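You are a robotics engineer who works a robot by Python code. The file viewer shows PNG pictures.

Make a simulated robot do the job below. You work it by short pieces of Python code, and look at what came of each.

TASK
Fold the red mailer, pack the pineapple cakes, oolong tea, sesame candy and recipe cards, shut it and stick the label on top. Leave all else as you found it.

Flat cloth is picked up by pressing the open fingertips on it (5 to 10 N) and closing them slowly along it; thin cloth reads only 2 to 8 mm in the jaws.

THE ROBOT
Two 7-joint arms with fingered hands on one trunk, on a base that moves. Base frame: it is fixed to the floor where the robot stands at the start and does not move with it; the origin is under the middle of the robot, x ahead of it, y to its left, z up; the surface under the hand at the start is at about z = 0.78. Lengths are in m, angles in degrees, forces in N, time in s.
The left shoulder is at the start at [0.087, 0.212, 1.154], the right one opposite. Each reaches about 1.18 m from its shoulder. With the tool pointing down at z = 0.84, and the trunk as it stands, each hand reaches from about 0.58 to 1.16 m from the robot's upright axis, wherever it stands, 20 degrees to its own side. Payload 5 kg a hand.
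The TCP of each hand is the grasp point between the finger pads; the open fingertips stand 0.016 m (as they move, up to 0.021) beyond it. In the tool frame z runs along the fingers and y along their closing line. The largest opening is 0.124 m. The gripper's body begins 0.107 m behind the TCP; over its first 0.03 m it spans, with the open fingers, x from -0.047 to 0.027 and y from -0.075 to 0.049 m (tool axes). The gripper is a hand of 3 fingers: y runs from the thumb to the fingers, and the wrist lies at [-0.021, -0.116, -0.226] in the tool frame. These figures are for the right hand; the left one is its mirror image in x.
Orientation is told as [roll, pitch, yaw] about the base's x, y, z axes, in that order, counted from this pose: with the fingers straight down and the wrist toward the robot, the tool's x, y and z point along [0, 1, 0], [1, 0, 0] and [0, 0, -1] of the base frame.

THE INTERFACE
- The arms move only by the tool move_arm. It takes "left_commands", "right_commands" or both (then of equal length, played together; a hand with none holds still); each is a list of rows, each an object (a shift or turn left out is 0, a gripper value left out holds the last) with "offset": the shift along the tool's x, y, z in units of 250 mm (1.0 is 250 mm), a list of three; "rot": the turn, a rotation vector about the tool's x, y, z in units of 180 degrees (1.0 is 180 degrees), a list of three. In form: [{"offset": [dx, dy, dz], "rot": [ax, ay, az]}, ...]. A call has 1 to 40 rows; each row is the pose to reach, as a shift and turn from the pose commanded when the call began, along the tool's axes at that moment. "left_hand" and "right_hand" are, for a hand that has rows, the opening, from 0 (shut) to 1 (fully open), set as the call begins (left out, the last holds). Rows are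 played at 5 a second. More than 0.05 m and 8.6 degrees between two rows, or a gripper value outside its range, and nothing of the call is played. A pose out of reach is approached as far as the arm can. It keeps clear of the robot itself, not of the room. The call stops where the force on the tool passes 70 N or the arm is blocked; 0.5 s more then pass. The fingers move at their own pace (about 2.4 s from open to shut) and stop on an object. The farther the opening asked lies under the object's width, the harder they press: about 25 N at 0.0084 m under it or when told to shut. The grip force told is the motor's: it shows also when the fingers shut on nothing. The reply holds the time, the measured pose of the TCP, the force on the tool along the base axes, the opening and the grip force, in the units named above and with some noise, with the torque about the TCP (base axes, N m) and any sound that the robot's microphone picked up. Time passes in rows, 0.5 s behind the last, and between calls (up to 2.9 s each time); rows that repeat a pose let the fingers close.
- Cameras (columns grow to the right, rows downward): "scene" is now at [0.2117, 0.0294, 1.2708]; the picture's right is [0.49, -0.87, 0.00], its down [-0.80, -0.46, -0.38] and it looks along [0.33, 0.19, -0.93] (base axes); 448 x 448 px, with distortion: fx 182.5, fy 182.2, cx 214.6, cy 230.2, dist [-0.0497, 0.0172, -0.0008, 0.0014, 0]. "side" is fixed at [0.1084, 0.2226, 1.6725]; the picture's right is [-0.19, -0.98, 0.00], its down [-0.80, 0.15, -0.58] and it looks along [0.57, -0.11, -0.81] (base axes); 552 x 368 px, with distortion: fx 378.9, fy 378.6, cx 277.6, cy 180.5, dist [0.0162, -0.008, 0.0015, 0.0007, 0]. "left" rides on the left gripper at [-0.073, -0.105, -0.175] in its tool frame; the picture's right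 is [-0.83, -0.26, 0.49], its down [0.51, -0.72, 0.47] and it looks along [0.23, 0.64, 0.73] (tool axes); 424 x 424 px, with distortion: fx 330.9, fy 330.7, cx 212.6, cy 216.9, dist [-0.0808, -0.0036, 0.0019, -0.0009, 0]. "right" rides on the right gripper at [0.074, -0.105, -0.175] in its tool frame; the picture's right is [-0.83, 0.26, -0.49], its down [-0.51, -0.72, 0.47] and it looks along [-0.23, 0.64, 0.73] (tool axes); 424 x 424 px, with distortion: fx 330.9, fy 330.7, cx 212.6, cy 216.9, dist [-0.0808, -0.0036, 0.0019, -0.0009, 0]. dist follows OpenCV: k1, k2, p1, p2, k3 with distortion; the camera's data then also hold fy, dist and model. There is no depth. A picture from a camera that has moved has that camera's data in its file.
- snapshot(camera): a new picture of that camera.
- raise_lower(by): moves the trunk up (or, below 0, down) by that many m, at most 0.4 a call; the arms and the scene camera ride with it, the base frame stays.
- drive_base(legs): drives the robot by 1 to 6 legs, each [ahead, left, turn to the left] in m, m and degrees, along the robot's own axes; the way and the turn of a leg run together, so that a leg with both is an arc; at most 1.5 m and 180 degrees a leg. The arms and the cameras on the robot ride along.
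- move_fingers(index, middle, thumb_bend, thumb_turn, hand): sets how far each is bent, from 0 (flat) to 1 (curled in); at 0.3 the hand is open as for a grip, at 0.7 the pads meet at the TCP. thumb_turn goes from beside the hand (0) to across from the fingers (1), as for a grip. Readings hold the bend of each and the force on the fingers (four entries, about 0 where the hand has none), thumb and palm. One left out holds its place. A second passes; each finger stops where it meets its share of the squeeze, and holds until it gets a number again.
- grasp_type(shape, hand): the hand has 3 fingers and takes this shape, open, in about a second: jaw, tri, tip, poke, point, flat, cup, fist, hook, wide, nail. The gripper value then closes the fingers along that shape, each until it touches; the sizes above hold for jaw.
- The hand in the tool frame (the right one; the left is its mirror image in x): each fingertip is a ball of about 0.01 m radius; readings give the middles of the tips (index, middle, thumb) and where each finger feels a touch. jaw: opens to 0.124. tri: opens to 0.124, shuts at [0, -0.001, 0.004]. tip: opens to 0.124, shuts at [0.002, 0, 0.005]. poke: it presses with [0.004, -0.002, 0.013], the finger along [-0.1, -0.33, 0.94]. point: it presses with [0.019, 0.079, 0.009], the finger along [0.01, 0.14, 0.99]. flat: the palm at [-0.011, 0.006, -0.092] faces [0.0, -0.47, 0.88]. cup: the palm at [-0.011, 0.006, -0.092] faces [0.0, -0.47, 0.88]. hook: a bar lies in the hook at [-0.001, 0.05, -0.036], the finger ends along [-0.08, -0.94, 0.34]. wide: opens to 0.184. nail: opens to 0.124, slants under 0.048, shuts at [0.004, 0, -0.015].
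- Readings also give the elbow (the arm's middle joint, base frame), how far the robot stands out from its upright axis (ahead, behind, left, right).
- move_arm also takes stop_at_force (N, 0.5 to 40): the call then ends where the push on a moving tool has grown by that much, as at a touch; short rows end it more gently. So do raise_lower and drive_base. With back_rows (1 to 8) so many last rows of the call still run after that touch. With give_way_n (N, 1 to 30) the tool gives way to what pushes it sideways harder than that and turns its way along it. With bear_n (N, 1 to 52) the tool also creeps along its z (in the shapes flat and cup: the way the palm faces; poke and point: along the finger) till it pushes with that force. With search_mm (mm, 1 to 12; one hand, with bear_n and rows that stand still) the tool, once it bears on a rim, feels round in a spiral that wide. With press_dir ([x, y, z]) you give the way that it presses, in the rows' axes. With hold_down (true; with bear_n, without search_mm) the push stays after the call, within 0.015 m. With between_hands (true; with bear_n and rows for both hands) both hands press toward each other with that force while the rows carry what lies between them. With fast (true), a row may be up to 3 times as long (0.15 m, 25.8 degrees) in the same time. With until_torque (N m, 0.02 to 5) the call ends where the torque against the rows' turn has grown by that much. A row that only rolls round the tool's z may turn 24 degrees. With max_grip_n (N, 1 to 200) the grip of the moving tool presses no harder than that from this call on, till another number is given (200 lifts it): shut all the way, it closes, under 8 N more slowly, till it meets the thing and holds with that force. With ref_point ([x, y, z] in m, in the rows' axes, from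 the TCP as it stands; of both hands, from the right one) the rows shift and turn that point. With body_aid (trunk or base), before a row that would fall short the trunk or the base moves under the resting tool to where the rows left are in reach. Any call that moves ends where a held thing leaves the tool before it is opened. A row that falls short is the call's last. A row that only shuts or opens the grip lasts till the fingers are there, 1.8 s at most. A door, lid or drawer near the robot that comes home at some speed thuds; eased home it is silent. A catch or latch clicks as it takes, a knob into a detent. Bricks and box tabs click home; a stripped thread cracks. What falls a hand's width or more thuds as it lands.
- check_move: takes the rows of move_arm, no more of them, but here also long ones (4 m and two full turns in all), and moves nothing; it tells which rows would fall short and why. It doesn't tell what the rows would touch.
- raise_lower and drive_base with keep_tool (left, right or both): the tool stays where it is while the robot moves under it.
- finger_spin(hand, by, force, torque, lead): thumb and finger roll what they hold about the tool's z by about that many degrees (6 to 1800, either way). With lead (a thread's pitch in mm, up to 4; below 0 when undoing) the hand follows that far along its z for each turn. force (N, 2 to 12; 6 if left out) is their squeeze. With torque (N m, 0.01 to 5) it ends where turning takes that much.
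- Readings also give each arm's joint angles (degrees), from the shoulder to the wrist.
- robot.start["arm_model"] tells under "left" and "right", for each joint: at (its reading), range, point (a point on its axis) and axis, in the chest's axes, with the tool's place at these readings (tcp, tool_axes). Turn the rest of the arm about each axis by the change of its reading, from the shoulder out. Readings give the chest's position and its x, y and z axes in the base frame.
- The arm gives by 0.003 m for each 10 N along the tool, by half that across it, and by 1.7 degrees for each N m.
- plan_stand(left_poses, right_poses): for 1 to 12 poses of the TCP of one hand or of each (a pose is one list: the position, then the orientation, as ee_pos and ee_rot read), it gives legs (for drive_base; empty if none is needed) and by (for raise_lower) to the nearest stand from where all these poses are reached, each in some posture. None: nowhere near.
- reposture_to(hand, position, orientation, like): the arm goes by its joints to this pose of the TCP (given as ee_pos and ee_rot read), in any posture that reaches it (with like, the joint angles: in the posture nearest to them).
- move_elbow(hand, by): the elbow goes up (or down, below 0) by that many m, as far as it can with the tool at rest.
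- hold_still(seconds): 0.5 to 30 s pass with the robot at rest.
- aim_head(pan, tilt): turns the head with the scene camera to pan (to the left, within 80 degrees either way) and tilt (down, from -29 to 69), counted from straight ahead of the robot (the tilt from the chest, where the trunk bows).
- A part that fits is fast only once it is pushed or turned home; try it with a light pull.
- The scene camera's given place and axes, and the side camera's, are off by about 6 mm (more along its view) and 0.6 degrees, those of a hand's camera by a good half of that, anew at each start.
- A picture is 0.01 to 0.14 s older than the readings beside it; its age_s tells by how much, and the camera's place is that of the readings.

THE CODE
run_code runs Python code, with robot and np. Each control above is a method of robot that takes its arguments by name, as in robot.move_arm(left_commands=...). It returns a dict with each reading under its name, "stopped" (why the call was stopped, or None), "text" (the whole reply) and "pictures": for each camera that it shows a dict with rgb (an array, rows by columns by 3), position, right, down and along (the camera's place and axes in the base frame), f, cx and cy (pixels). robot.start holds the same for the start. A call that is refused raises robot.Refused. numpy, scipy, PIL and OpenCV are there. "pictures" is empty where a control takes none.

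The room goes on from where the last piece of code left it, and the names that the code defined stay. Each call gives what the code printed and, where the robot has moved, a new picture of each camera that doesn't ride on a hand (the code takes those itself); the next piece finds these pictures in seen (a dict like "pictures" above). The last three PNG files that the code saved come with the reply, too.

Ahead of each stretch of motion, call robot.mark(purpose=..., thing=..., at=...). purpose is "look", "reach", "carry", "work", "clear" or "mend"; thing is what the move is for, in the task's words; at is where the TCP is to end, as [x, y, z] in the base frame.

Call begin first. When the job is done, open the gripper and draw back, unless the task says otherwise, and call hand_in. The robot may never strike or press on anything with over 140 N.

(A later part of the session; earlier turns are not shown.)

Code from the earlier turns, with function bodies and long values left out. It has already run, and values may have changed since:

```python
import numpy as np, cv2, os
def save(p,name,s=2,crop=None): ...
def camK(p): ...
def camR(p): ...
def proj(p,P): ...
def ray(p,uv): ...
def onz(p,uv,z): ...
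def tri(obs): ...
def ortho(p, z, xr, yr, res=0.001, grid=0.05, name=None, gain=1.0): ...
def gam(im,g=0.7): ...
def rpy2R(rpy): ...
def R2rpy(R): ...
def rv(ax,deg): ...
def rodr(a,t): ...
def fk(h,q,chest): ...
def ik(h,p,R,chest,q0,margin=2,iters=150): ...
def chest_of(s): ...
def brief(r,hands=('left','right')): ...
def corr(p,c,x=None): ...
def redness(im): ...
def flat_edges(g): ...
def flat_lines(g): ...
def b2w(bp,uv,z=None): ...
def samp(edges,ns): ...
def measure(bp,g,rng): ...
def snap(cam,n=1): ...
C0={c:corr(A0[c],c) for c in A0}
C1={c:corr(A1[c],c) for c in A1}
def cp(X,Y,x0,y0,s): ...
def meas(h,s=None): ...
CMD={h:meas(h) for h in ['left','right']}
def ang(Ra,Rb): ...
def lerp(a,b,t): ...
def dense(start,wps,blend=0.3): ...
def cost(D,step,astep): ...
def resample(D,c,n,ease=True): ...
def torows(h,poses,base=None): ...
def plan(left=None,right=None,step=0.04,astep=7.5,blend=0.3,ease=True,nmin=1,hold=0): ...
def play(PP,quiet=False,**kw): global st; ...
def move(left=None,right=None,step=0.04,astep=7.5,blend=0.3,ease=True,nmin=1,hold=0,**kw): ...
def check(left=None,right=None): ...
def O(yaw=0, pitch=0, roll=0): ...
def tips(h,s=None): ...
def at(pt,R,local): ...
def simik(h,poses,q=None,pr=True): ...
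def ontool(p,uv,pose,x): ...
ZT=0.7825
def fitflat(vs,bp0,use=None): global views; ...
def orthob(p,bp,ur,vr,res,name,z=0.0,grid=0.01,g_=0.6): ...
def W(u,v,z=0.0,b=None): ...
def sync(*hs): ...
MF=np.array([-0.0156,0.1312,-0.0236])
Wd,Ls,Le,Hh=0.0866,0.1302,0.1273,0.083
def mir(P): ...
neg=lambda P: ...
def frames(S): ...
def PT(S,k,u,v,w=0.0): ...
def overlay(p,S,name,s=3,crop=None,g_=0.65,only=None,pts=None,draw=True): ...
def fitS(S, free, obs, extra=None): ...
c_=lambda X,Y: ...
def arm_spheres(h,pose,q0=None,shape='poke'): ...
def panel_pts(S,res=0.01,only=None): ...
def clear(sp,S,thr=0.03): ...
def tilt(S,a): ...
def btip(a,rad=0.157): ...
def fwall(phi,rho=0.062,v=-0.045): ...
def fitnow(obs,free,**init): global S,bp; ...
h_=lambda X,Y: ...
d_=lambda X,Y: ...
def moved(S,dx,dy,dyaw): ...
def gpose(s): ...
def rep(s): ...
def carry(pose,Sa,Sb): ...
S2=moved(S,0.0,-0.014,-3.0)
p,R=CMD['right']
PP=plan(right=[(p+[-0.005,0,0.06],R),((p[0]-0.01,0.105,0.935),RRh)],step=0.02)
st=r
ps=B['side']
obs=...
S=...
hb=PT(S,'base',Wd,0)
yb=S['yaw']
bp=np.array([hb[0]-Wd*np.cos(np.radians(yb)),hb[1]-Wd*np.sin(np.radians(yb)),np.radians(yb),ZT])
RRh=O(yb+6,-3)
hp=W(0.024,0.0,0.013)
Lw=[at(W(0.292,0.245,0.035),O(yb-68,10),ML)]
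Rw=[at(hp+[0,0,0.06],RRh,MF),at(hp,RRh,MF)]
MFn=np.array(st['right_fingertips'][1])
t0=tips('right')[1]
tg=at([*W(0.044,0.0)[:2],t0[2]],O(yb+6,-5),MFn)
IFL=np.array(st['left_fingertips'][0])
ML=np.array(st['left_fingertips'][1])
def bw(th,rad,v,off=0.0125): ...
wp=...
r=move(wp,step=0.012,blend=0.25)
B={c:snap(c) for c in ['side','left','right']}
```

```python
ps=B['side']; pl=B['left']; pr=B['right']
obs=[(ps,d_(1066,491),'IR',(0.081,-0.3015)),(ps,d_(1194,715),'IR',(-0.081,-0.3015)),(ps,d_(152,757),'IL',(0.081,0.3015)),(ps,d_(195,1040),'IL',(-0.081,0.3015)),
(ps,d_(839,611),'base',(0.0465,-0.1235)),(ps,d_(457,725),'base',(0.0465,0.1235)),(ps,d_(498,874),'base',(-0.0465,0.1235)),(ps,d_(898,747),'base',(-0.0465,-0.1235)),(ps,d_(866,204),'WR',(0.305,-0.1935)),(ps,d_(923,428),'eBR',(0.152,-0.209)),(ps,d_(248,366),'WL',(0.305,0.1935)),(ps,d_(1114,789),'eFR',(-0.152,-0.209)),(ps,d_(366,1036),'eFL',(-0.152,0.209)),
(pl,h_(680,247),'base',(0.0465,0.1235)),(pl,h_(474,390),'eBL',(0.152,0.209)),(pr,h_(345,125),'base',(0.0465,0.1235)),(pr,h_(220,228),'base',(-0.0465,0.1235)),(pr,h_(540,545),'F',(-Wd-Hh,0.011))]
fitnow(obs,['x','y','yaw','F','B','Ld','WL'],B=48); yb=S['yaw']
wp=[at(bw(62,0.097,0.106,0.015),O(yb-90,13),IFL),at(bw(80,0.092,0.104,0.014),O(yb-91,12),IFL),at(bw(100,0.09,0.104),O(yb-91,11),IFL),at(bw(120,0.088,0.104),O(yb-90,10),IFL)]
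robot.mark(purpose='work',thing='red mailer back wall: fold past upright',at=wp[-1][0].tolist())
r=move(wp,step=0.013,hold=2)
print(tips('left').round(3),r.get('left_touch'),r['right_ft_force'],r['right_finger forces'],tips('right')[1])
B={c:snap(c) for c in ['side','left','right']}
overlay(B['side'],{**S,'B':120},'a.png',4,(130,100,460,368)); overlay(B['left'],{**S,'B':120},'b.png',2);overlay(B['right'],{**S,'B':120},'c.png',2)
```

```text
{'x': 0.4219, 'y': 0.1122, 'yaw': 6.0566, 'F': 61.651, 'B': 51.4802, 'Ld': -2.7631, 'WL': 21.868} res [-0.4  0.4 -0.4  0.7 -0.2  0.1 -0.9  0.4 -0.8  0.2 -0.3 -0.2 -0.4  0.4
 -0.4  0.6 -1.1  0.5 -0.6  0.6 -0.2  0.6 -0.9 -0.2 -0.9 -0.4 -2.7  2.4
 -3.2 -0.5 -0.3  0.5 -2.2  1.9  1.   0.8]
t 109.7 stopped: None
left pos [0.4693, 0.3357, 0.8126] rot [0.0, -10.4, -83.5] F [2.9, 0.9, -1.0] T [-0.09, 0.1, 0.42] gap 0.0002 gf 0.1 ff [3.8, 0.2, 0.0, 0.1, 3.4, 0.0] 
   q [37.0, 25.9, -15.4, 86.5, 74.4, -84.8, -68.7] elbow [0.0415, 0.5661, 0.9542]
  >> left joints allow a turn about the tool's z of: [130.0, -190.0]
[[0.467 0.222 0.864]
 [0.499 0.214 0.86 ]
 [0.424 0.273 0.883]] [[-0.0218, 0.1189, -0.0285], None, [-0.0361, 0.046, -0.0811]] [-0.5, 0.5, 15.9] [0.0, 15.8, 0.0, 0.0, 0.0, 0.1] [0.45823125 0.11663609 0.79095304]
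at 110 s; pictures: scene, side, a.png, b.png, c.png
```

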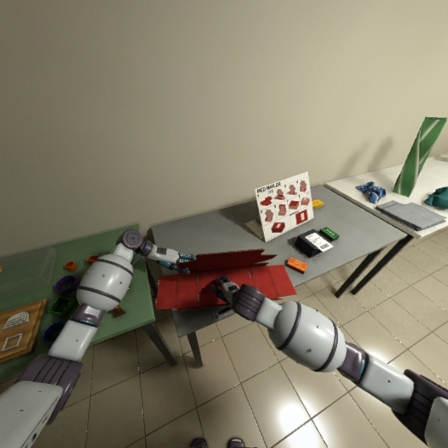

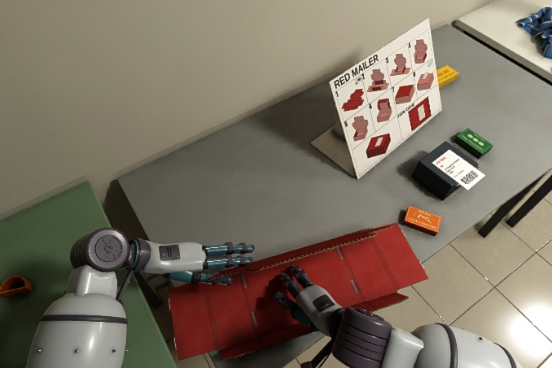

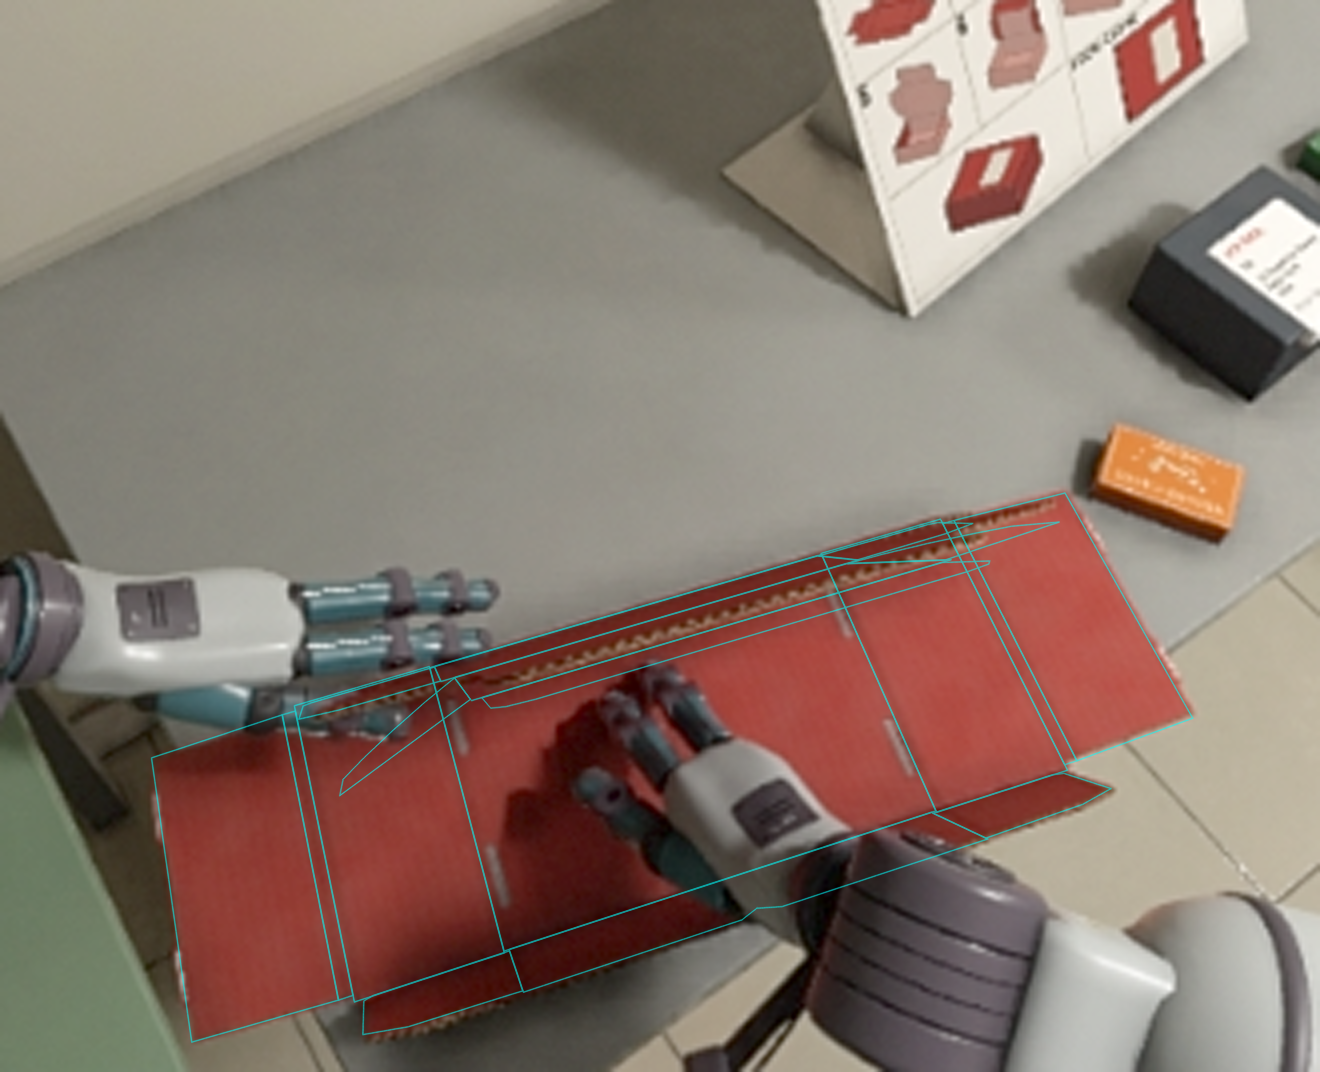

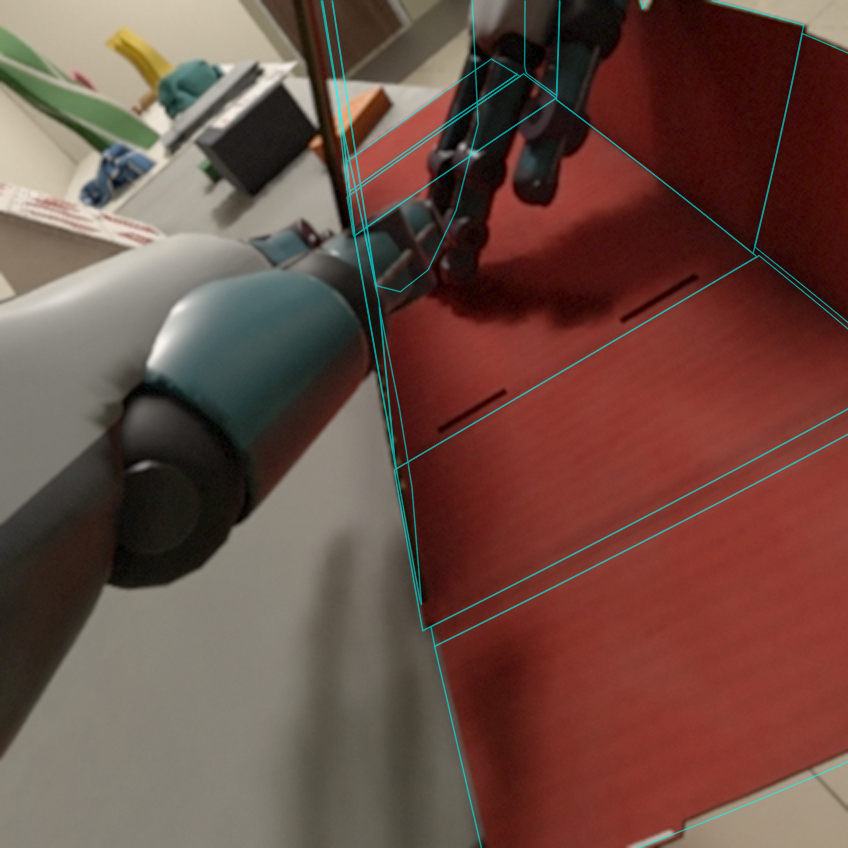

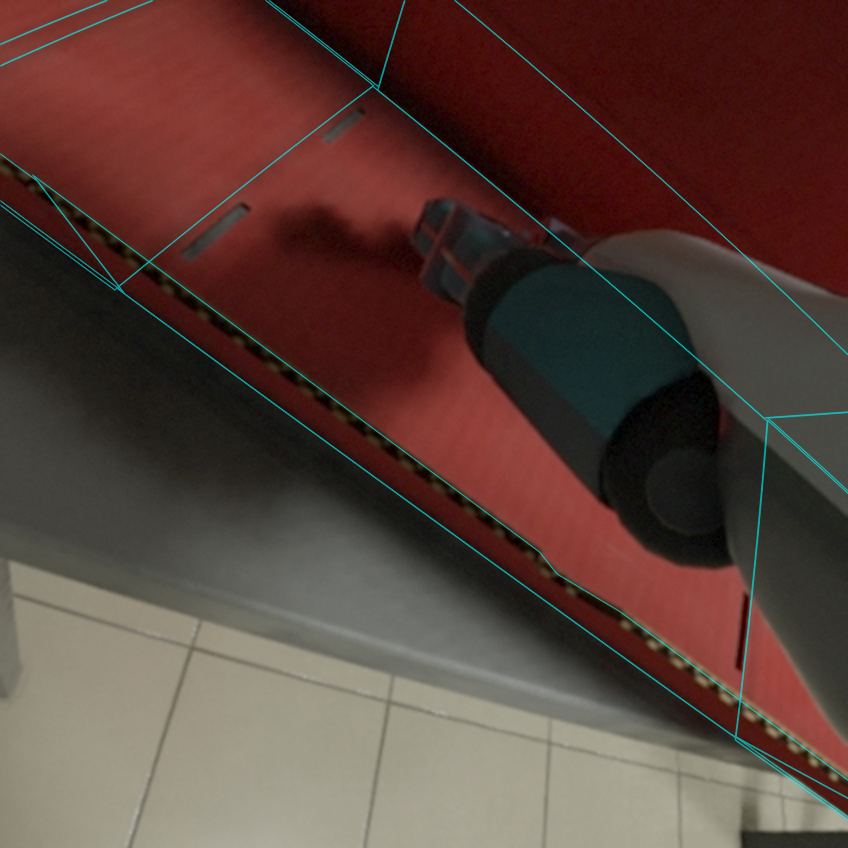

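```python
vax=np.array([-np.sin(bp[2]),np.cos(bp[2]),0])
wp=[at(bw(128,0.082,0.106),rv(vax,-11)@O(yb-88,10),IFL),at(bw(137,0.080,0.106),rv(vax,-21)@O(yb-87,10),IFL)]
robot.mark(purpose='work',thing='red mailer back wall: fold past upright',at=wp[-1][0].tolist())
r=move(wp,step=0.005,astep=3,ease=False,stop_at_force=4.5)
print(tips('left').round(3),r.get('left_touch'),r['right_ft_force'],r['right_finger forces'])
r=robot.hold_still(seconds=1.5); st=r; brief(r)
B={c:snap(c) for c in ['side','left','right']}
overlay(B['side'],{**S,'B':135,'WL':0},'a.png',4,(130,100,460,368)); overlay(B['left'],{**S,'B':135,'WL':0},'b.png',2)
```

```text
t 111.8 stopped: None
left pos [0.4609, 0.337, 0.8025] rot [21.4, -11.2, -84.7] F [0.7, -0.5, 2.7] T [-0.27, 0.02, 0.11] gap 0.1192 gf 0.2 ff [2.3, 0.0, 0.0, 0.1, 0.5, 0.0] 
   q [25.4, 26.9, -11.3, 98.4, 69.0, -68.6, -79.7] elbow [-0.0465, 0.5729, 0.9273]
  >> left joints allow a turn about the tool's z of: [210.0, -140.0]
[[0.446 0.223 0.846]
 [0.478 0.215 0.855]
 [0.398 0.269 0.851]] [[-0.023, 0.1169, -0.0265], None, [-0.0387, 0.0635, -0.07]] [-0.7, 0.7, 15.4] [0.0, 14.9, 0.0, 0.0, 0.0, 0.0]
t 113.3 stopped: None
left pos [0.4611, 0.3375, 0.8021] rot [21.4, -10.9, -84.6] F [0.9, 0.2, 1.0] T [-0.13, 0.06, 0.17] gap 0.1192 gf 0.0 ff [1.8, 0.0, 0.0, 0.0, 0.0, 0.1] 
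   q [25.4, 26.9, -11.3, 98.3, 68.9, -68.6, -79.7] elbow [-0.0433, 0.5736, 0.9276]
right pos [0.3245, 0.1025, 0.775] rot [-0.1, 3.4, 12.6] F [-0.9, 0.4, 15.6] T [0.17, -2.09, 0.07] gap 0.0 gf 0.0 ff [0.1, 15.8, 0.1, 0.0, 0.1, 0.0] 
   q [33.0, 35.5, -53.8, 119.9, 10.7, -76.7, 49.2] elbow [-0.002, -0.3141, 0.9633]
at 113 s; pictures: scene, side, a.png, b.png
```

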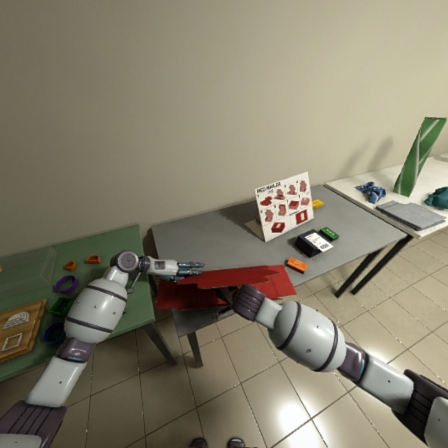

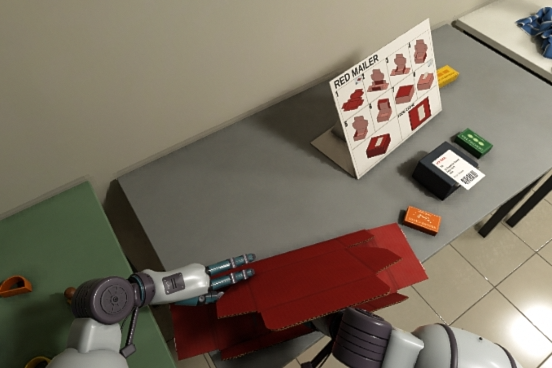

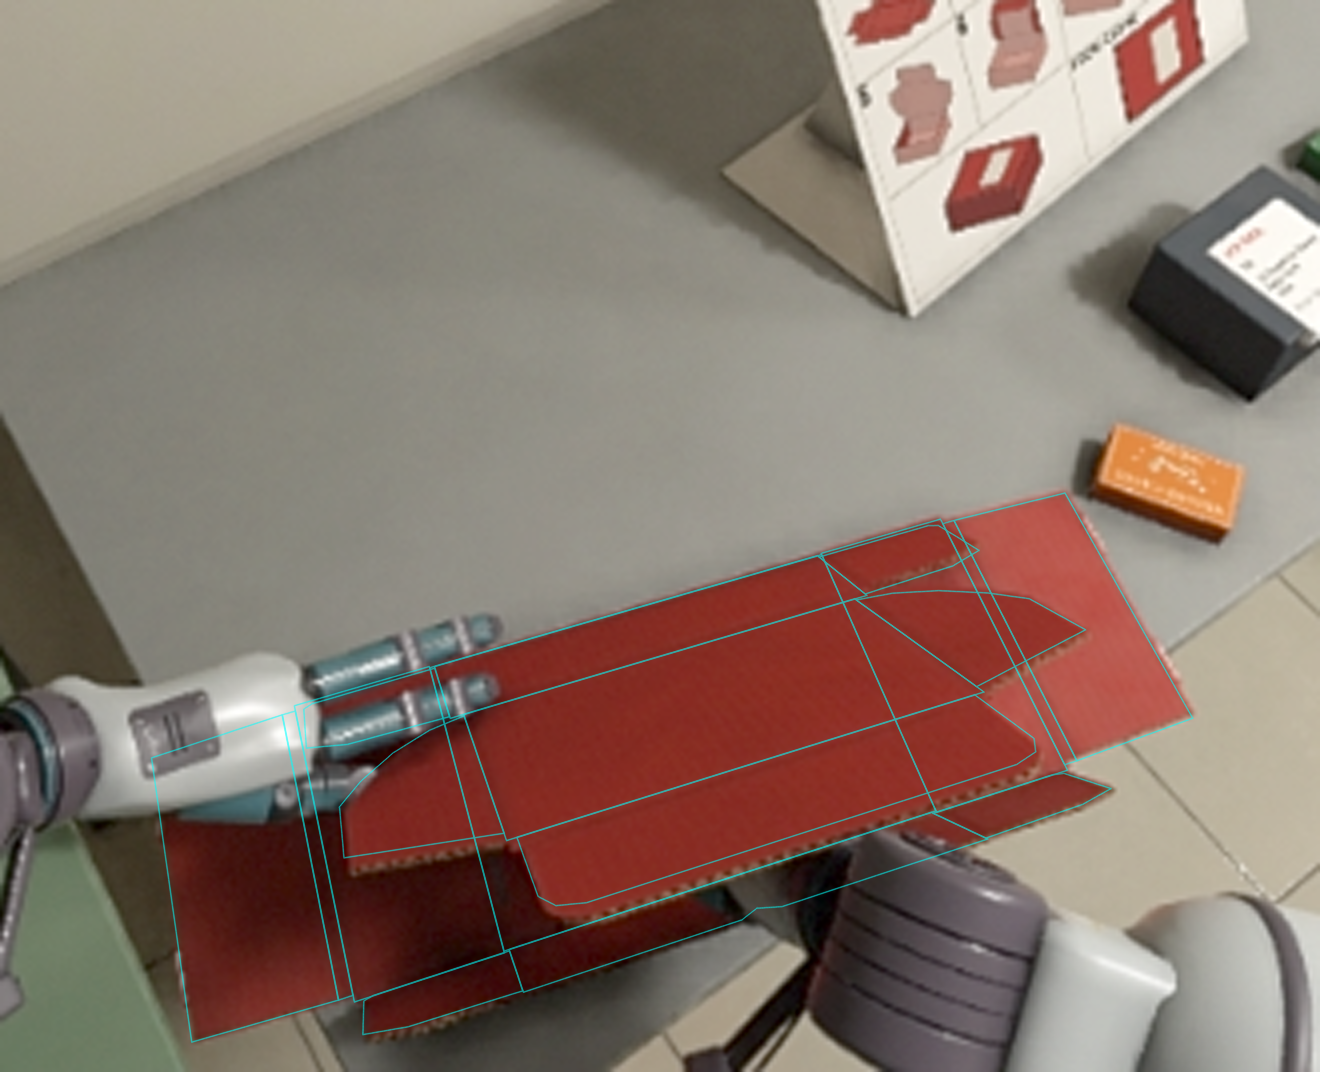

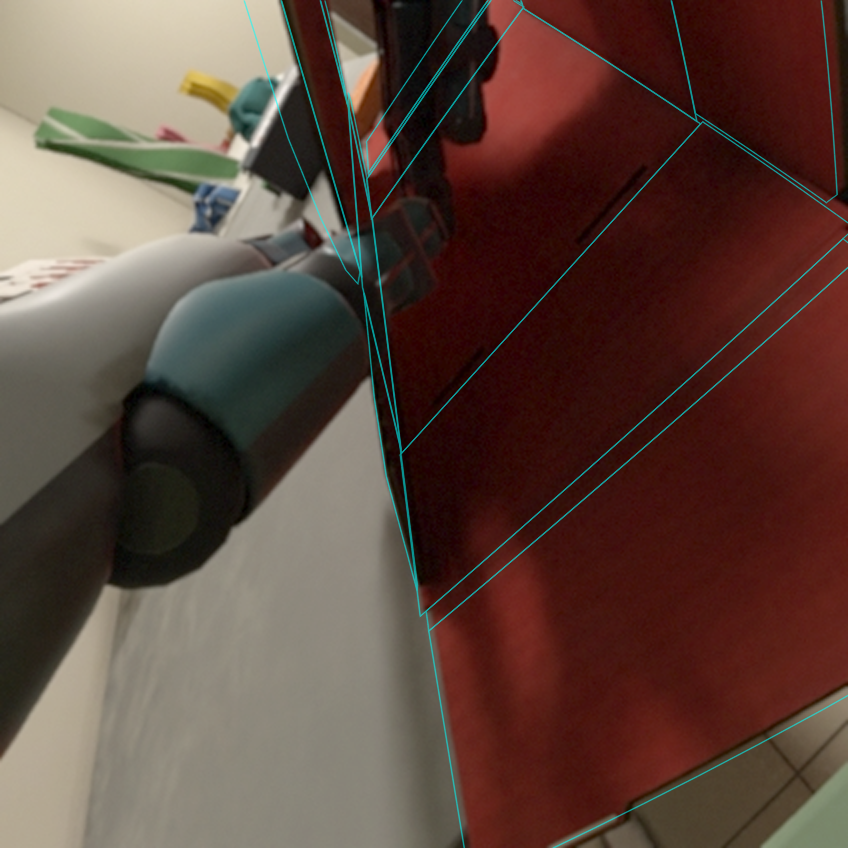

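```python
r=robot.hold_still(seconds=2.5); st=r; brief(r,['left'])
# things on the green table
print('stamp A top',tri([(C1['left'],cp(468,410,0,0,2.5)),(C1['side'],(70,294)),(C0['scene'],cp(246,335,0,0,2.5))]))
print('stamp B top',tri([(C1['left'],cp(733,610,0,0,2.5)),(C0['scene'],cp(178,472,0,0,2.5)),(C1['scene'],cp(15,985,0,0,3))]))
print('green ring',tri([(C1['left'],cp(660,445,0,0,2.5)),(C1['side'],(113,328)),(C1['scene'],cp(82,873,0,0,3))]))
sp,q,e=arm_spheres('left',meas('left')); print([(n,c.round(3)) for n,c,r_ in sp[:6]])
```

```text
t 115.8 stopped: None
left pos [0.4623, 0.3368, 0.8021] rot [21.4, -10.9, -84.7] F [0.6, -0.1, 1.3] T [-0.13, 0.03, 0.13] gap 0.1192 gf 0.0 ff [1.4, 0.0, 0.0, 0.1, 0.0, 0.1] 
   q [25.4, 26.9, -11.4, 98.4, 68.8, -68.6, -79.7] elbow [-0.0433, 0.5736, 0.9276]
stamp A top (array([0.46717893, 0.60341483, 0.86786454]), [array([-1.3, -0.2]), array([ 0.9, -0.8]), array([-0.3,  0.7])])
stamp B top (array([0.27578012, 0.52315337, 0.86788529]), [array([-0.1,  0.6]), array([-0.1,  0. ]), array([ 0.3, -0.4])])
green ring (array([0.37975613, 0.51752533, 0.8572699 ]), [array([ 0.9, -1.2]), array([-1.2, -0. ]), array([0.4, 0.4])])
[('wrist', array([0.386, 0.485, 0.994])), ('ball', array([0.234, 0.523, 0.959])), ('ball2', array([0.197, 0.532, 0.95 ])), ('fore', array([0.083, 0.56 , 0.924])), ('elbow', array([-0.043,  0.573,  0.928])), ('cam', array([0.318, 0.453, 0.916]))]
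at 116 s; pictures: scene, side
```

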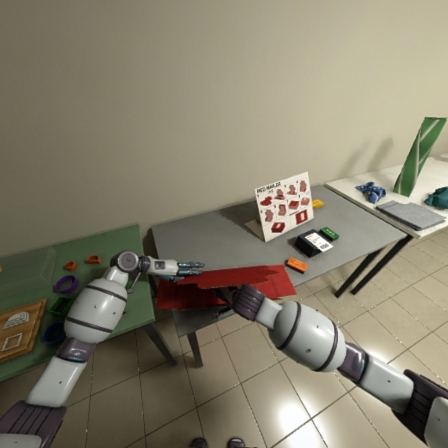

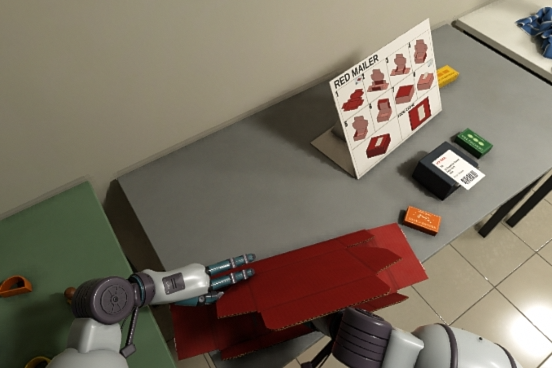

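```python
wp=[at(bw(115,0.086,0.106),O(yb-88,7),IFL),at(bw(92,0.088,0.112),O(yb-88,5),IFL),at(bw(78,0.085,0.175),O(yb-88,3),IFL)]
robot.mark(purpose='clear',thing='red mailer back wall',at=wp[-1][0].tolist())
r=move(wp,step=0.018)
print(tips('left').round(3),r.get('left_touch'))
B={c:snap(c) for c in ['side','left','right']}
overlay(B['side'],{**S,'B':90,'WL':0},'a.png',4,(130,100,460,368)); overlay(B['left'],{**S,'B':90,'WL':0},'b.png',2)
```

```text
t 118.9 stopped: None
left pos [0.5188, 0.4182, 0.826] rot [-0.1, -3.1, -81.8] F [-0.1, -1.0, 0.3] T [0.0, 0.01, 0.05] gap 0.0001 gf 0.0 ff [0.0, 0.0, 0.1, 0.0, 0.1, 0.0] 
   q [44.7, 28.7, -16.5, 77.1, 71.8, -88.2, -71.3] elbow [0.0848, 0.5842, 0.9909]
  >> left joints allow a turn about the tool's z of: [120.0, -290.0]
[[0.52  0.299 0.862]
 [0.553 0.292 0.857]
 [0.478 0.345 0.887]] None
at 119 s; pictures: scene, side, a.png, b.png
```

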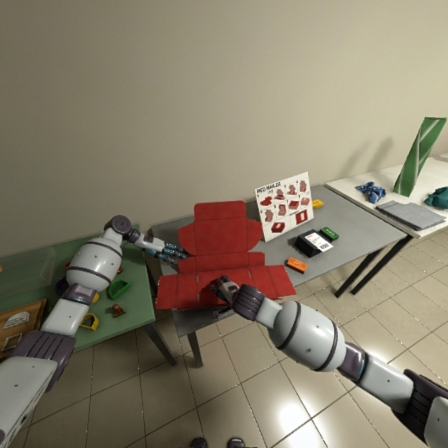

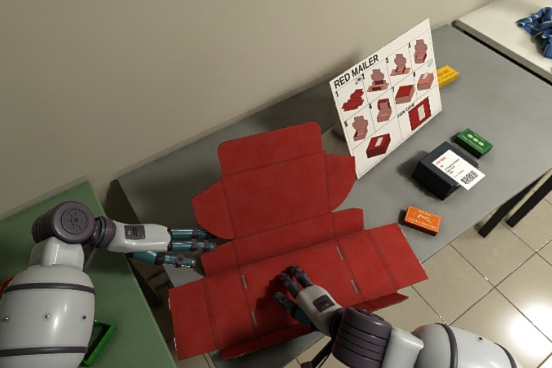

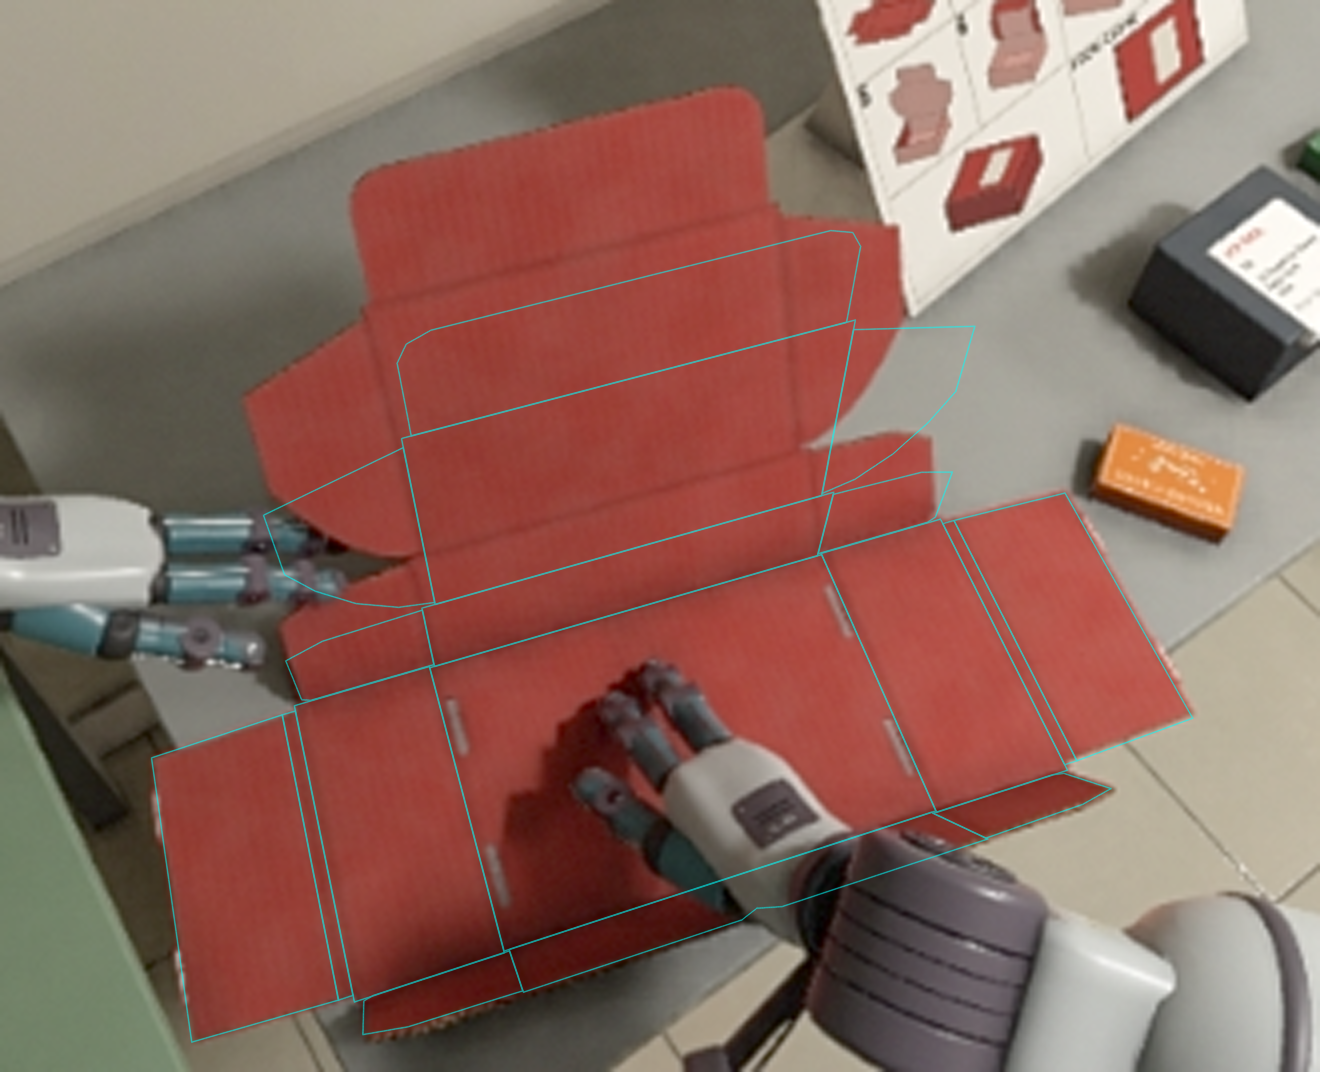

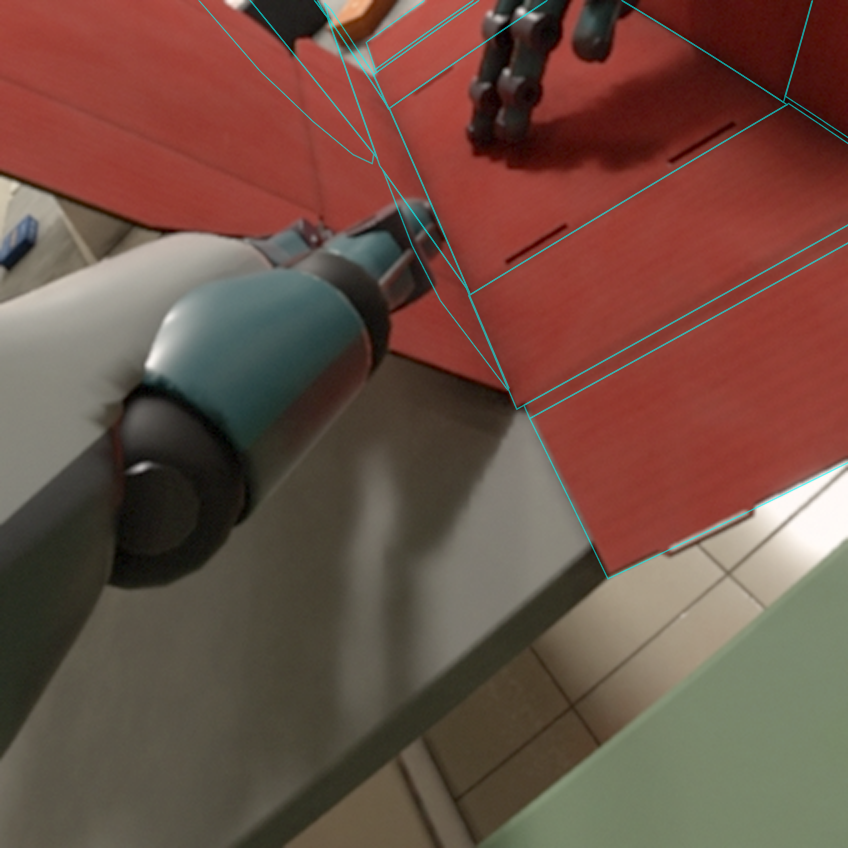

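```python
ps=B['side']; pl=B['left']; pr=B['right']; BLUE2=(pl,h_(16,243))
base4=[(ps,d_(1066,491),'IR',(0.081,-0.3015)),(ps,d_(1194,715),'IR',(-0.081,-0.3015)),(ps,d_(152,757),'IL',(0.081,0.3015)),(ps,d_(195,1040),'IL',(-0.081,0.3015)),
(ps,d_(839,611),'base',(0.0465,-0.1235)),(ps,d_(457,725),'base',(0.0465,0.1235)),(ps,d_(498,874),'base',(-0.0465,0.1235)),(ps,d_(898,747),'base',(-0.0465,-0.1235))]
obs=base4+[(ps,d_(897,227),'WR',(0.305,-0.1935)),(ps,d_(930,438),'eBR',(0.152,-0.209)),(ps,d_(244,399),'WL',(0.305,0.1935)),(ps,d_(279,626),'eBL',(0.152,0.209)),(ps,d_(778,203),'Ld',(0.339,-0.1195)),(ps,d_(362,306),'Ld',(0.339,0.1195)),(ps,d_(1114,789),'eFR',(-0.152,-0.209)),(ps,d_(366,1036),'eFL',(-0.152,0.209)),(ps,d_(550,125),'Tk',(0.4155,0),(0.4155,0.1))]
fitnow(obs,['x','y','yaw','F','B','Ld','WL','Tk'],B=60,WL=0)
overlay(B['side'],S,'a.png',4,(130,100,460,368)); overlay(B['right'],S,'b.png',2)
sp,q,e=arm_spheres('right',meas('right')); print(clear(sp,S))
```

```text
{'x': 0.4224, 'y': 0.1111, 'yaw': 6.2237, 'F': 60.2934, 'B': 65.3806, 'Ld': -2.8807, 'WL': 5.0431, 'Tk': 0.4914} res [-0.3 -0.1 -0.2  0.   0.2  0.2 -0.2  0.4 -0.6 -0.2  0.1 -0.3  0.1  0.2
 -0.   0.1  0.5  0.   0.5  0.3 -0.1  0.   0.3 -0.8 -0.5  0.1  0.3 -0.2
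 -0.3 -0.2  0.1  0.2 -0. ]
[('body1', 'F', 0.013), ('body2', 'F', 0.014), ('thumbbase', 'F', -0.009)]
at 119 s; pictures: a.png, b.png
```

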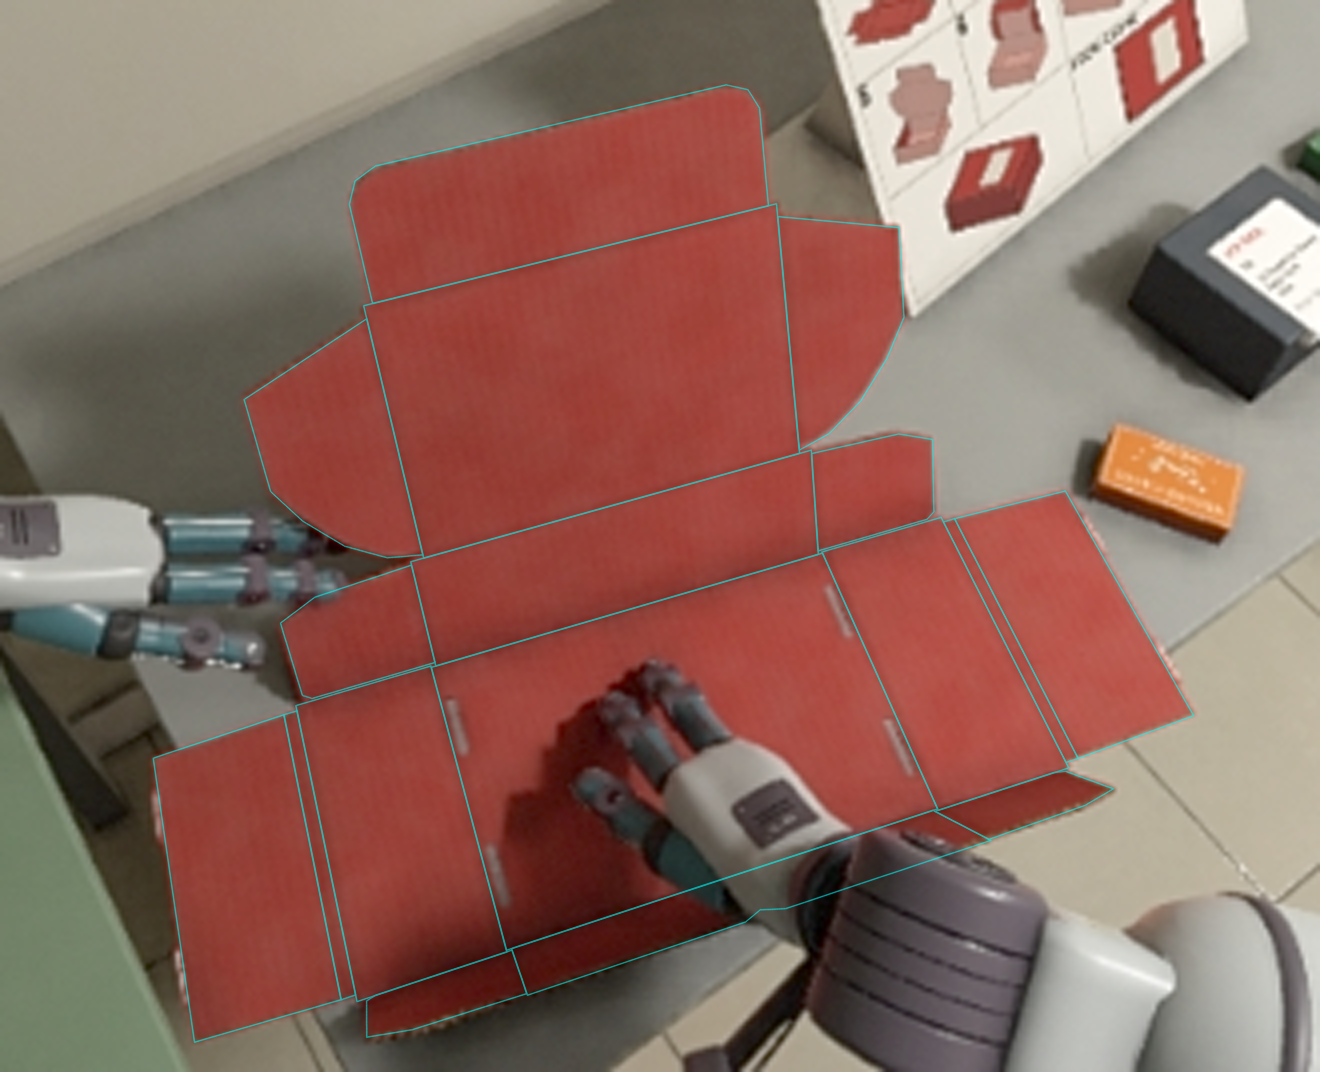

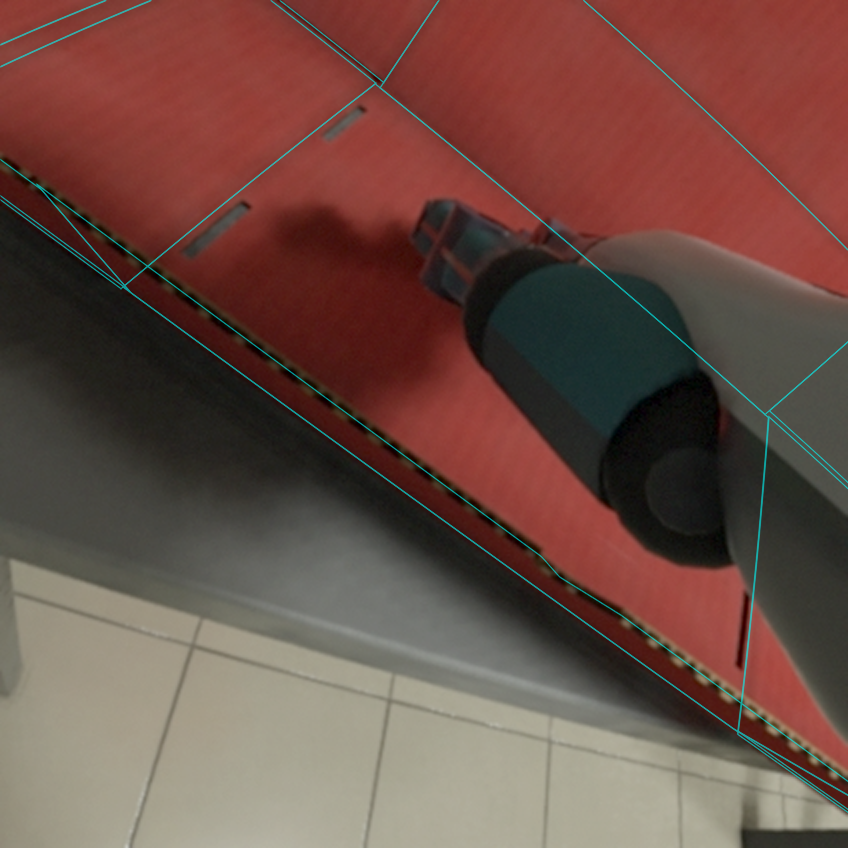

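```python
sync('left'); yb=S['yaw']
def earpt(S,k,phi,h,l,off=0.0125,**kw):
    su=1 if k[1]=='B' else -1; sv=1 if k[2]=='L' else -1
    return PT({**S,k:phi,**kw},k,su*(Wd+h),sv*(Le+l),-off)
def loc(P): return (rv([0,0,1],-np.degrees(bp[2]))@(np.array(P)-[bp[0],bp[1],bp[3]]).T.reshape(3,-1) ).T.round(3) if np.ndim(P)==1 else ((np.array(P)-[bp[0],bp[1],bp[3]])@rv([0,0,1],np.degrees(bp[2]))).round(3)
Re=O(yb-92,0)
wp=[at(W(0.112,0.240,0.07),Re,IFL),at(W(0.135,0.238,0.032),Re,IFL),at(earpt(S,'eBL',0,0.036,0.064,0.024),Re,IFL),
    at(earpt(S,'eBL',25,0.034,0.066,B=67),Re,IFL),at(earpt(S,'eBL',52,0.032,0.058,B=69),Re,ML),at(earpt(S,'eBL',78,0.028,0.062,B=69),Re,ML),at(earpt(S,'eBL',103,0.023,0.062,B=68),Re,ML),at(earpt(S,'eBL',126,0.018,0.062,B=66),Re,ML)]
for p,R in wp: print(loc([p+R@IFL,p+R@ML]).tolist())
check(wp); q=simik('left',wp,pr=False); print(arm_spheres('left',wp[2])[0][:3])
robot.mark(purpose='work',thing='red mailer back-left ear: fold in',at=wp[-1][0].tolist())
r=move(wp,step=0.014,hold=1)
B={c:snap(c) for c in ['side','left']}
overlay(B['side'],{**S,'eBL':126},'a.png',4,(130,100,460,368)); overlay(B['left'],{**S,'eBL':126},'b.png',2)
```

```text
[[0.112, 0.24, 0.07], [0.143, 0.227, 0.064]]
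[[0.135, 0.238, 0.032], [0.166, 0.225, 0.026]]
[[0.123, 0.191, 0.023], [0.155, 0.178, 0.016]]
[[0.085, 0.192, 0.038], [0.116, 0.179, 0.031]]
[[0.031, 0.186, 0.05], [0.063, 0.173, 0.043]]
[[0.011, 0.166, 0.053], [0.042, 0.152, 0.047]]
[[0.005, 0.139, 0.052], [0.037, 0.126, 0.045]]
[[0.01, 0.114, 0.046], [0.041, 0.101, 0.04]]
left : every row is in reach
left fingertips at the last pose, as now bent (base frame): [[0.42, 0.225, 0.826], [0.452, 0.215, 0.821], [0.381, 0.272, 0.854]]
[('wrist', array([0.54465762, 0.5512136 , 1.00024931]), 0.06), ('ball', array([0.38579149, 0.56683516, 0.98932981]), 0.088), ('ball2', array([0.34607495, 0.57074055, 0.98659993]), 0.085)]
t 124.1 stopped: None
left pos [0.4266, 0.3444, 0.7966] rot [0.5, -0.1, -86.0] F [0.3, 1.2, 0.4] T [0.0, 0.0, -0.02] gap 0.0001 gf 0.1 ff [0.0, 0.6, 0.0, 0.0, 0.0, 0.0] 
   q [34.5, 28.8, -19.5, 93.6, 67.2, -86.6, -64.5] elbow [0.0198, 0.5818, 0.9525]
  >> left joints allow a turn about the tool's z of: [140.0, -150.0]
at 124 s; pictures: scene, side, a.png, b.png
```

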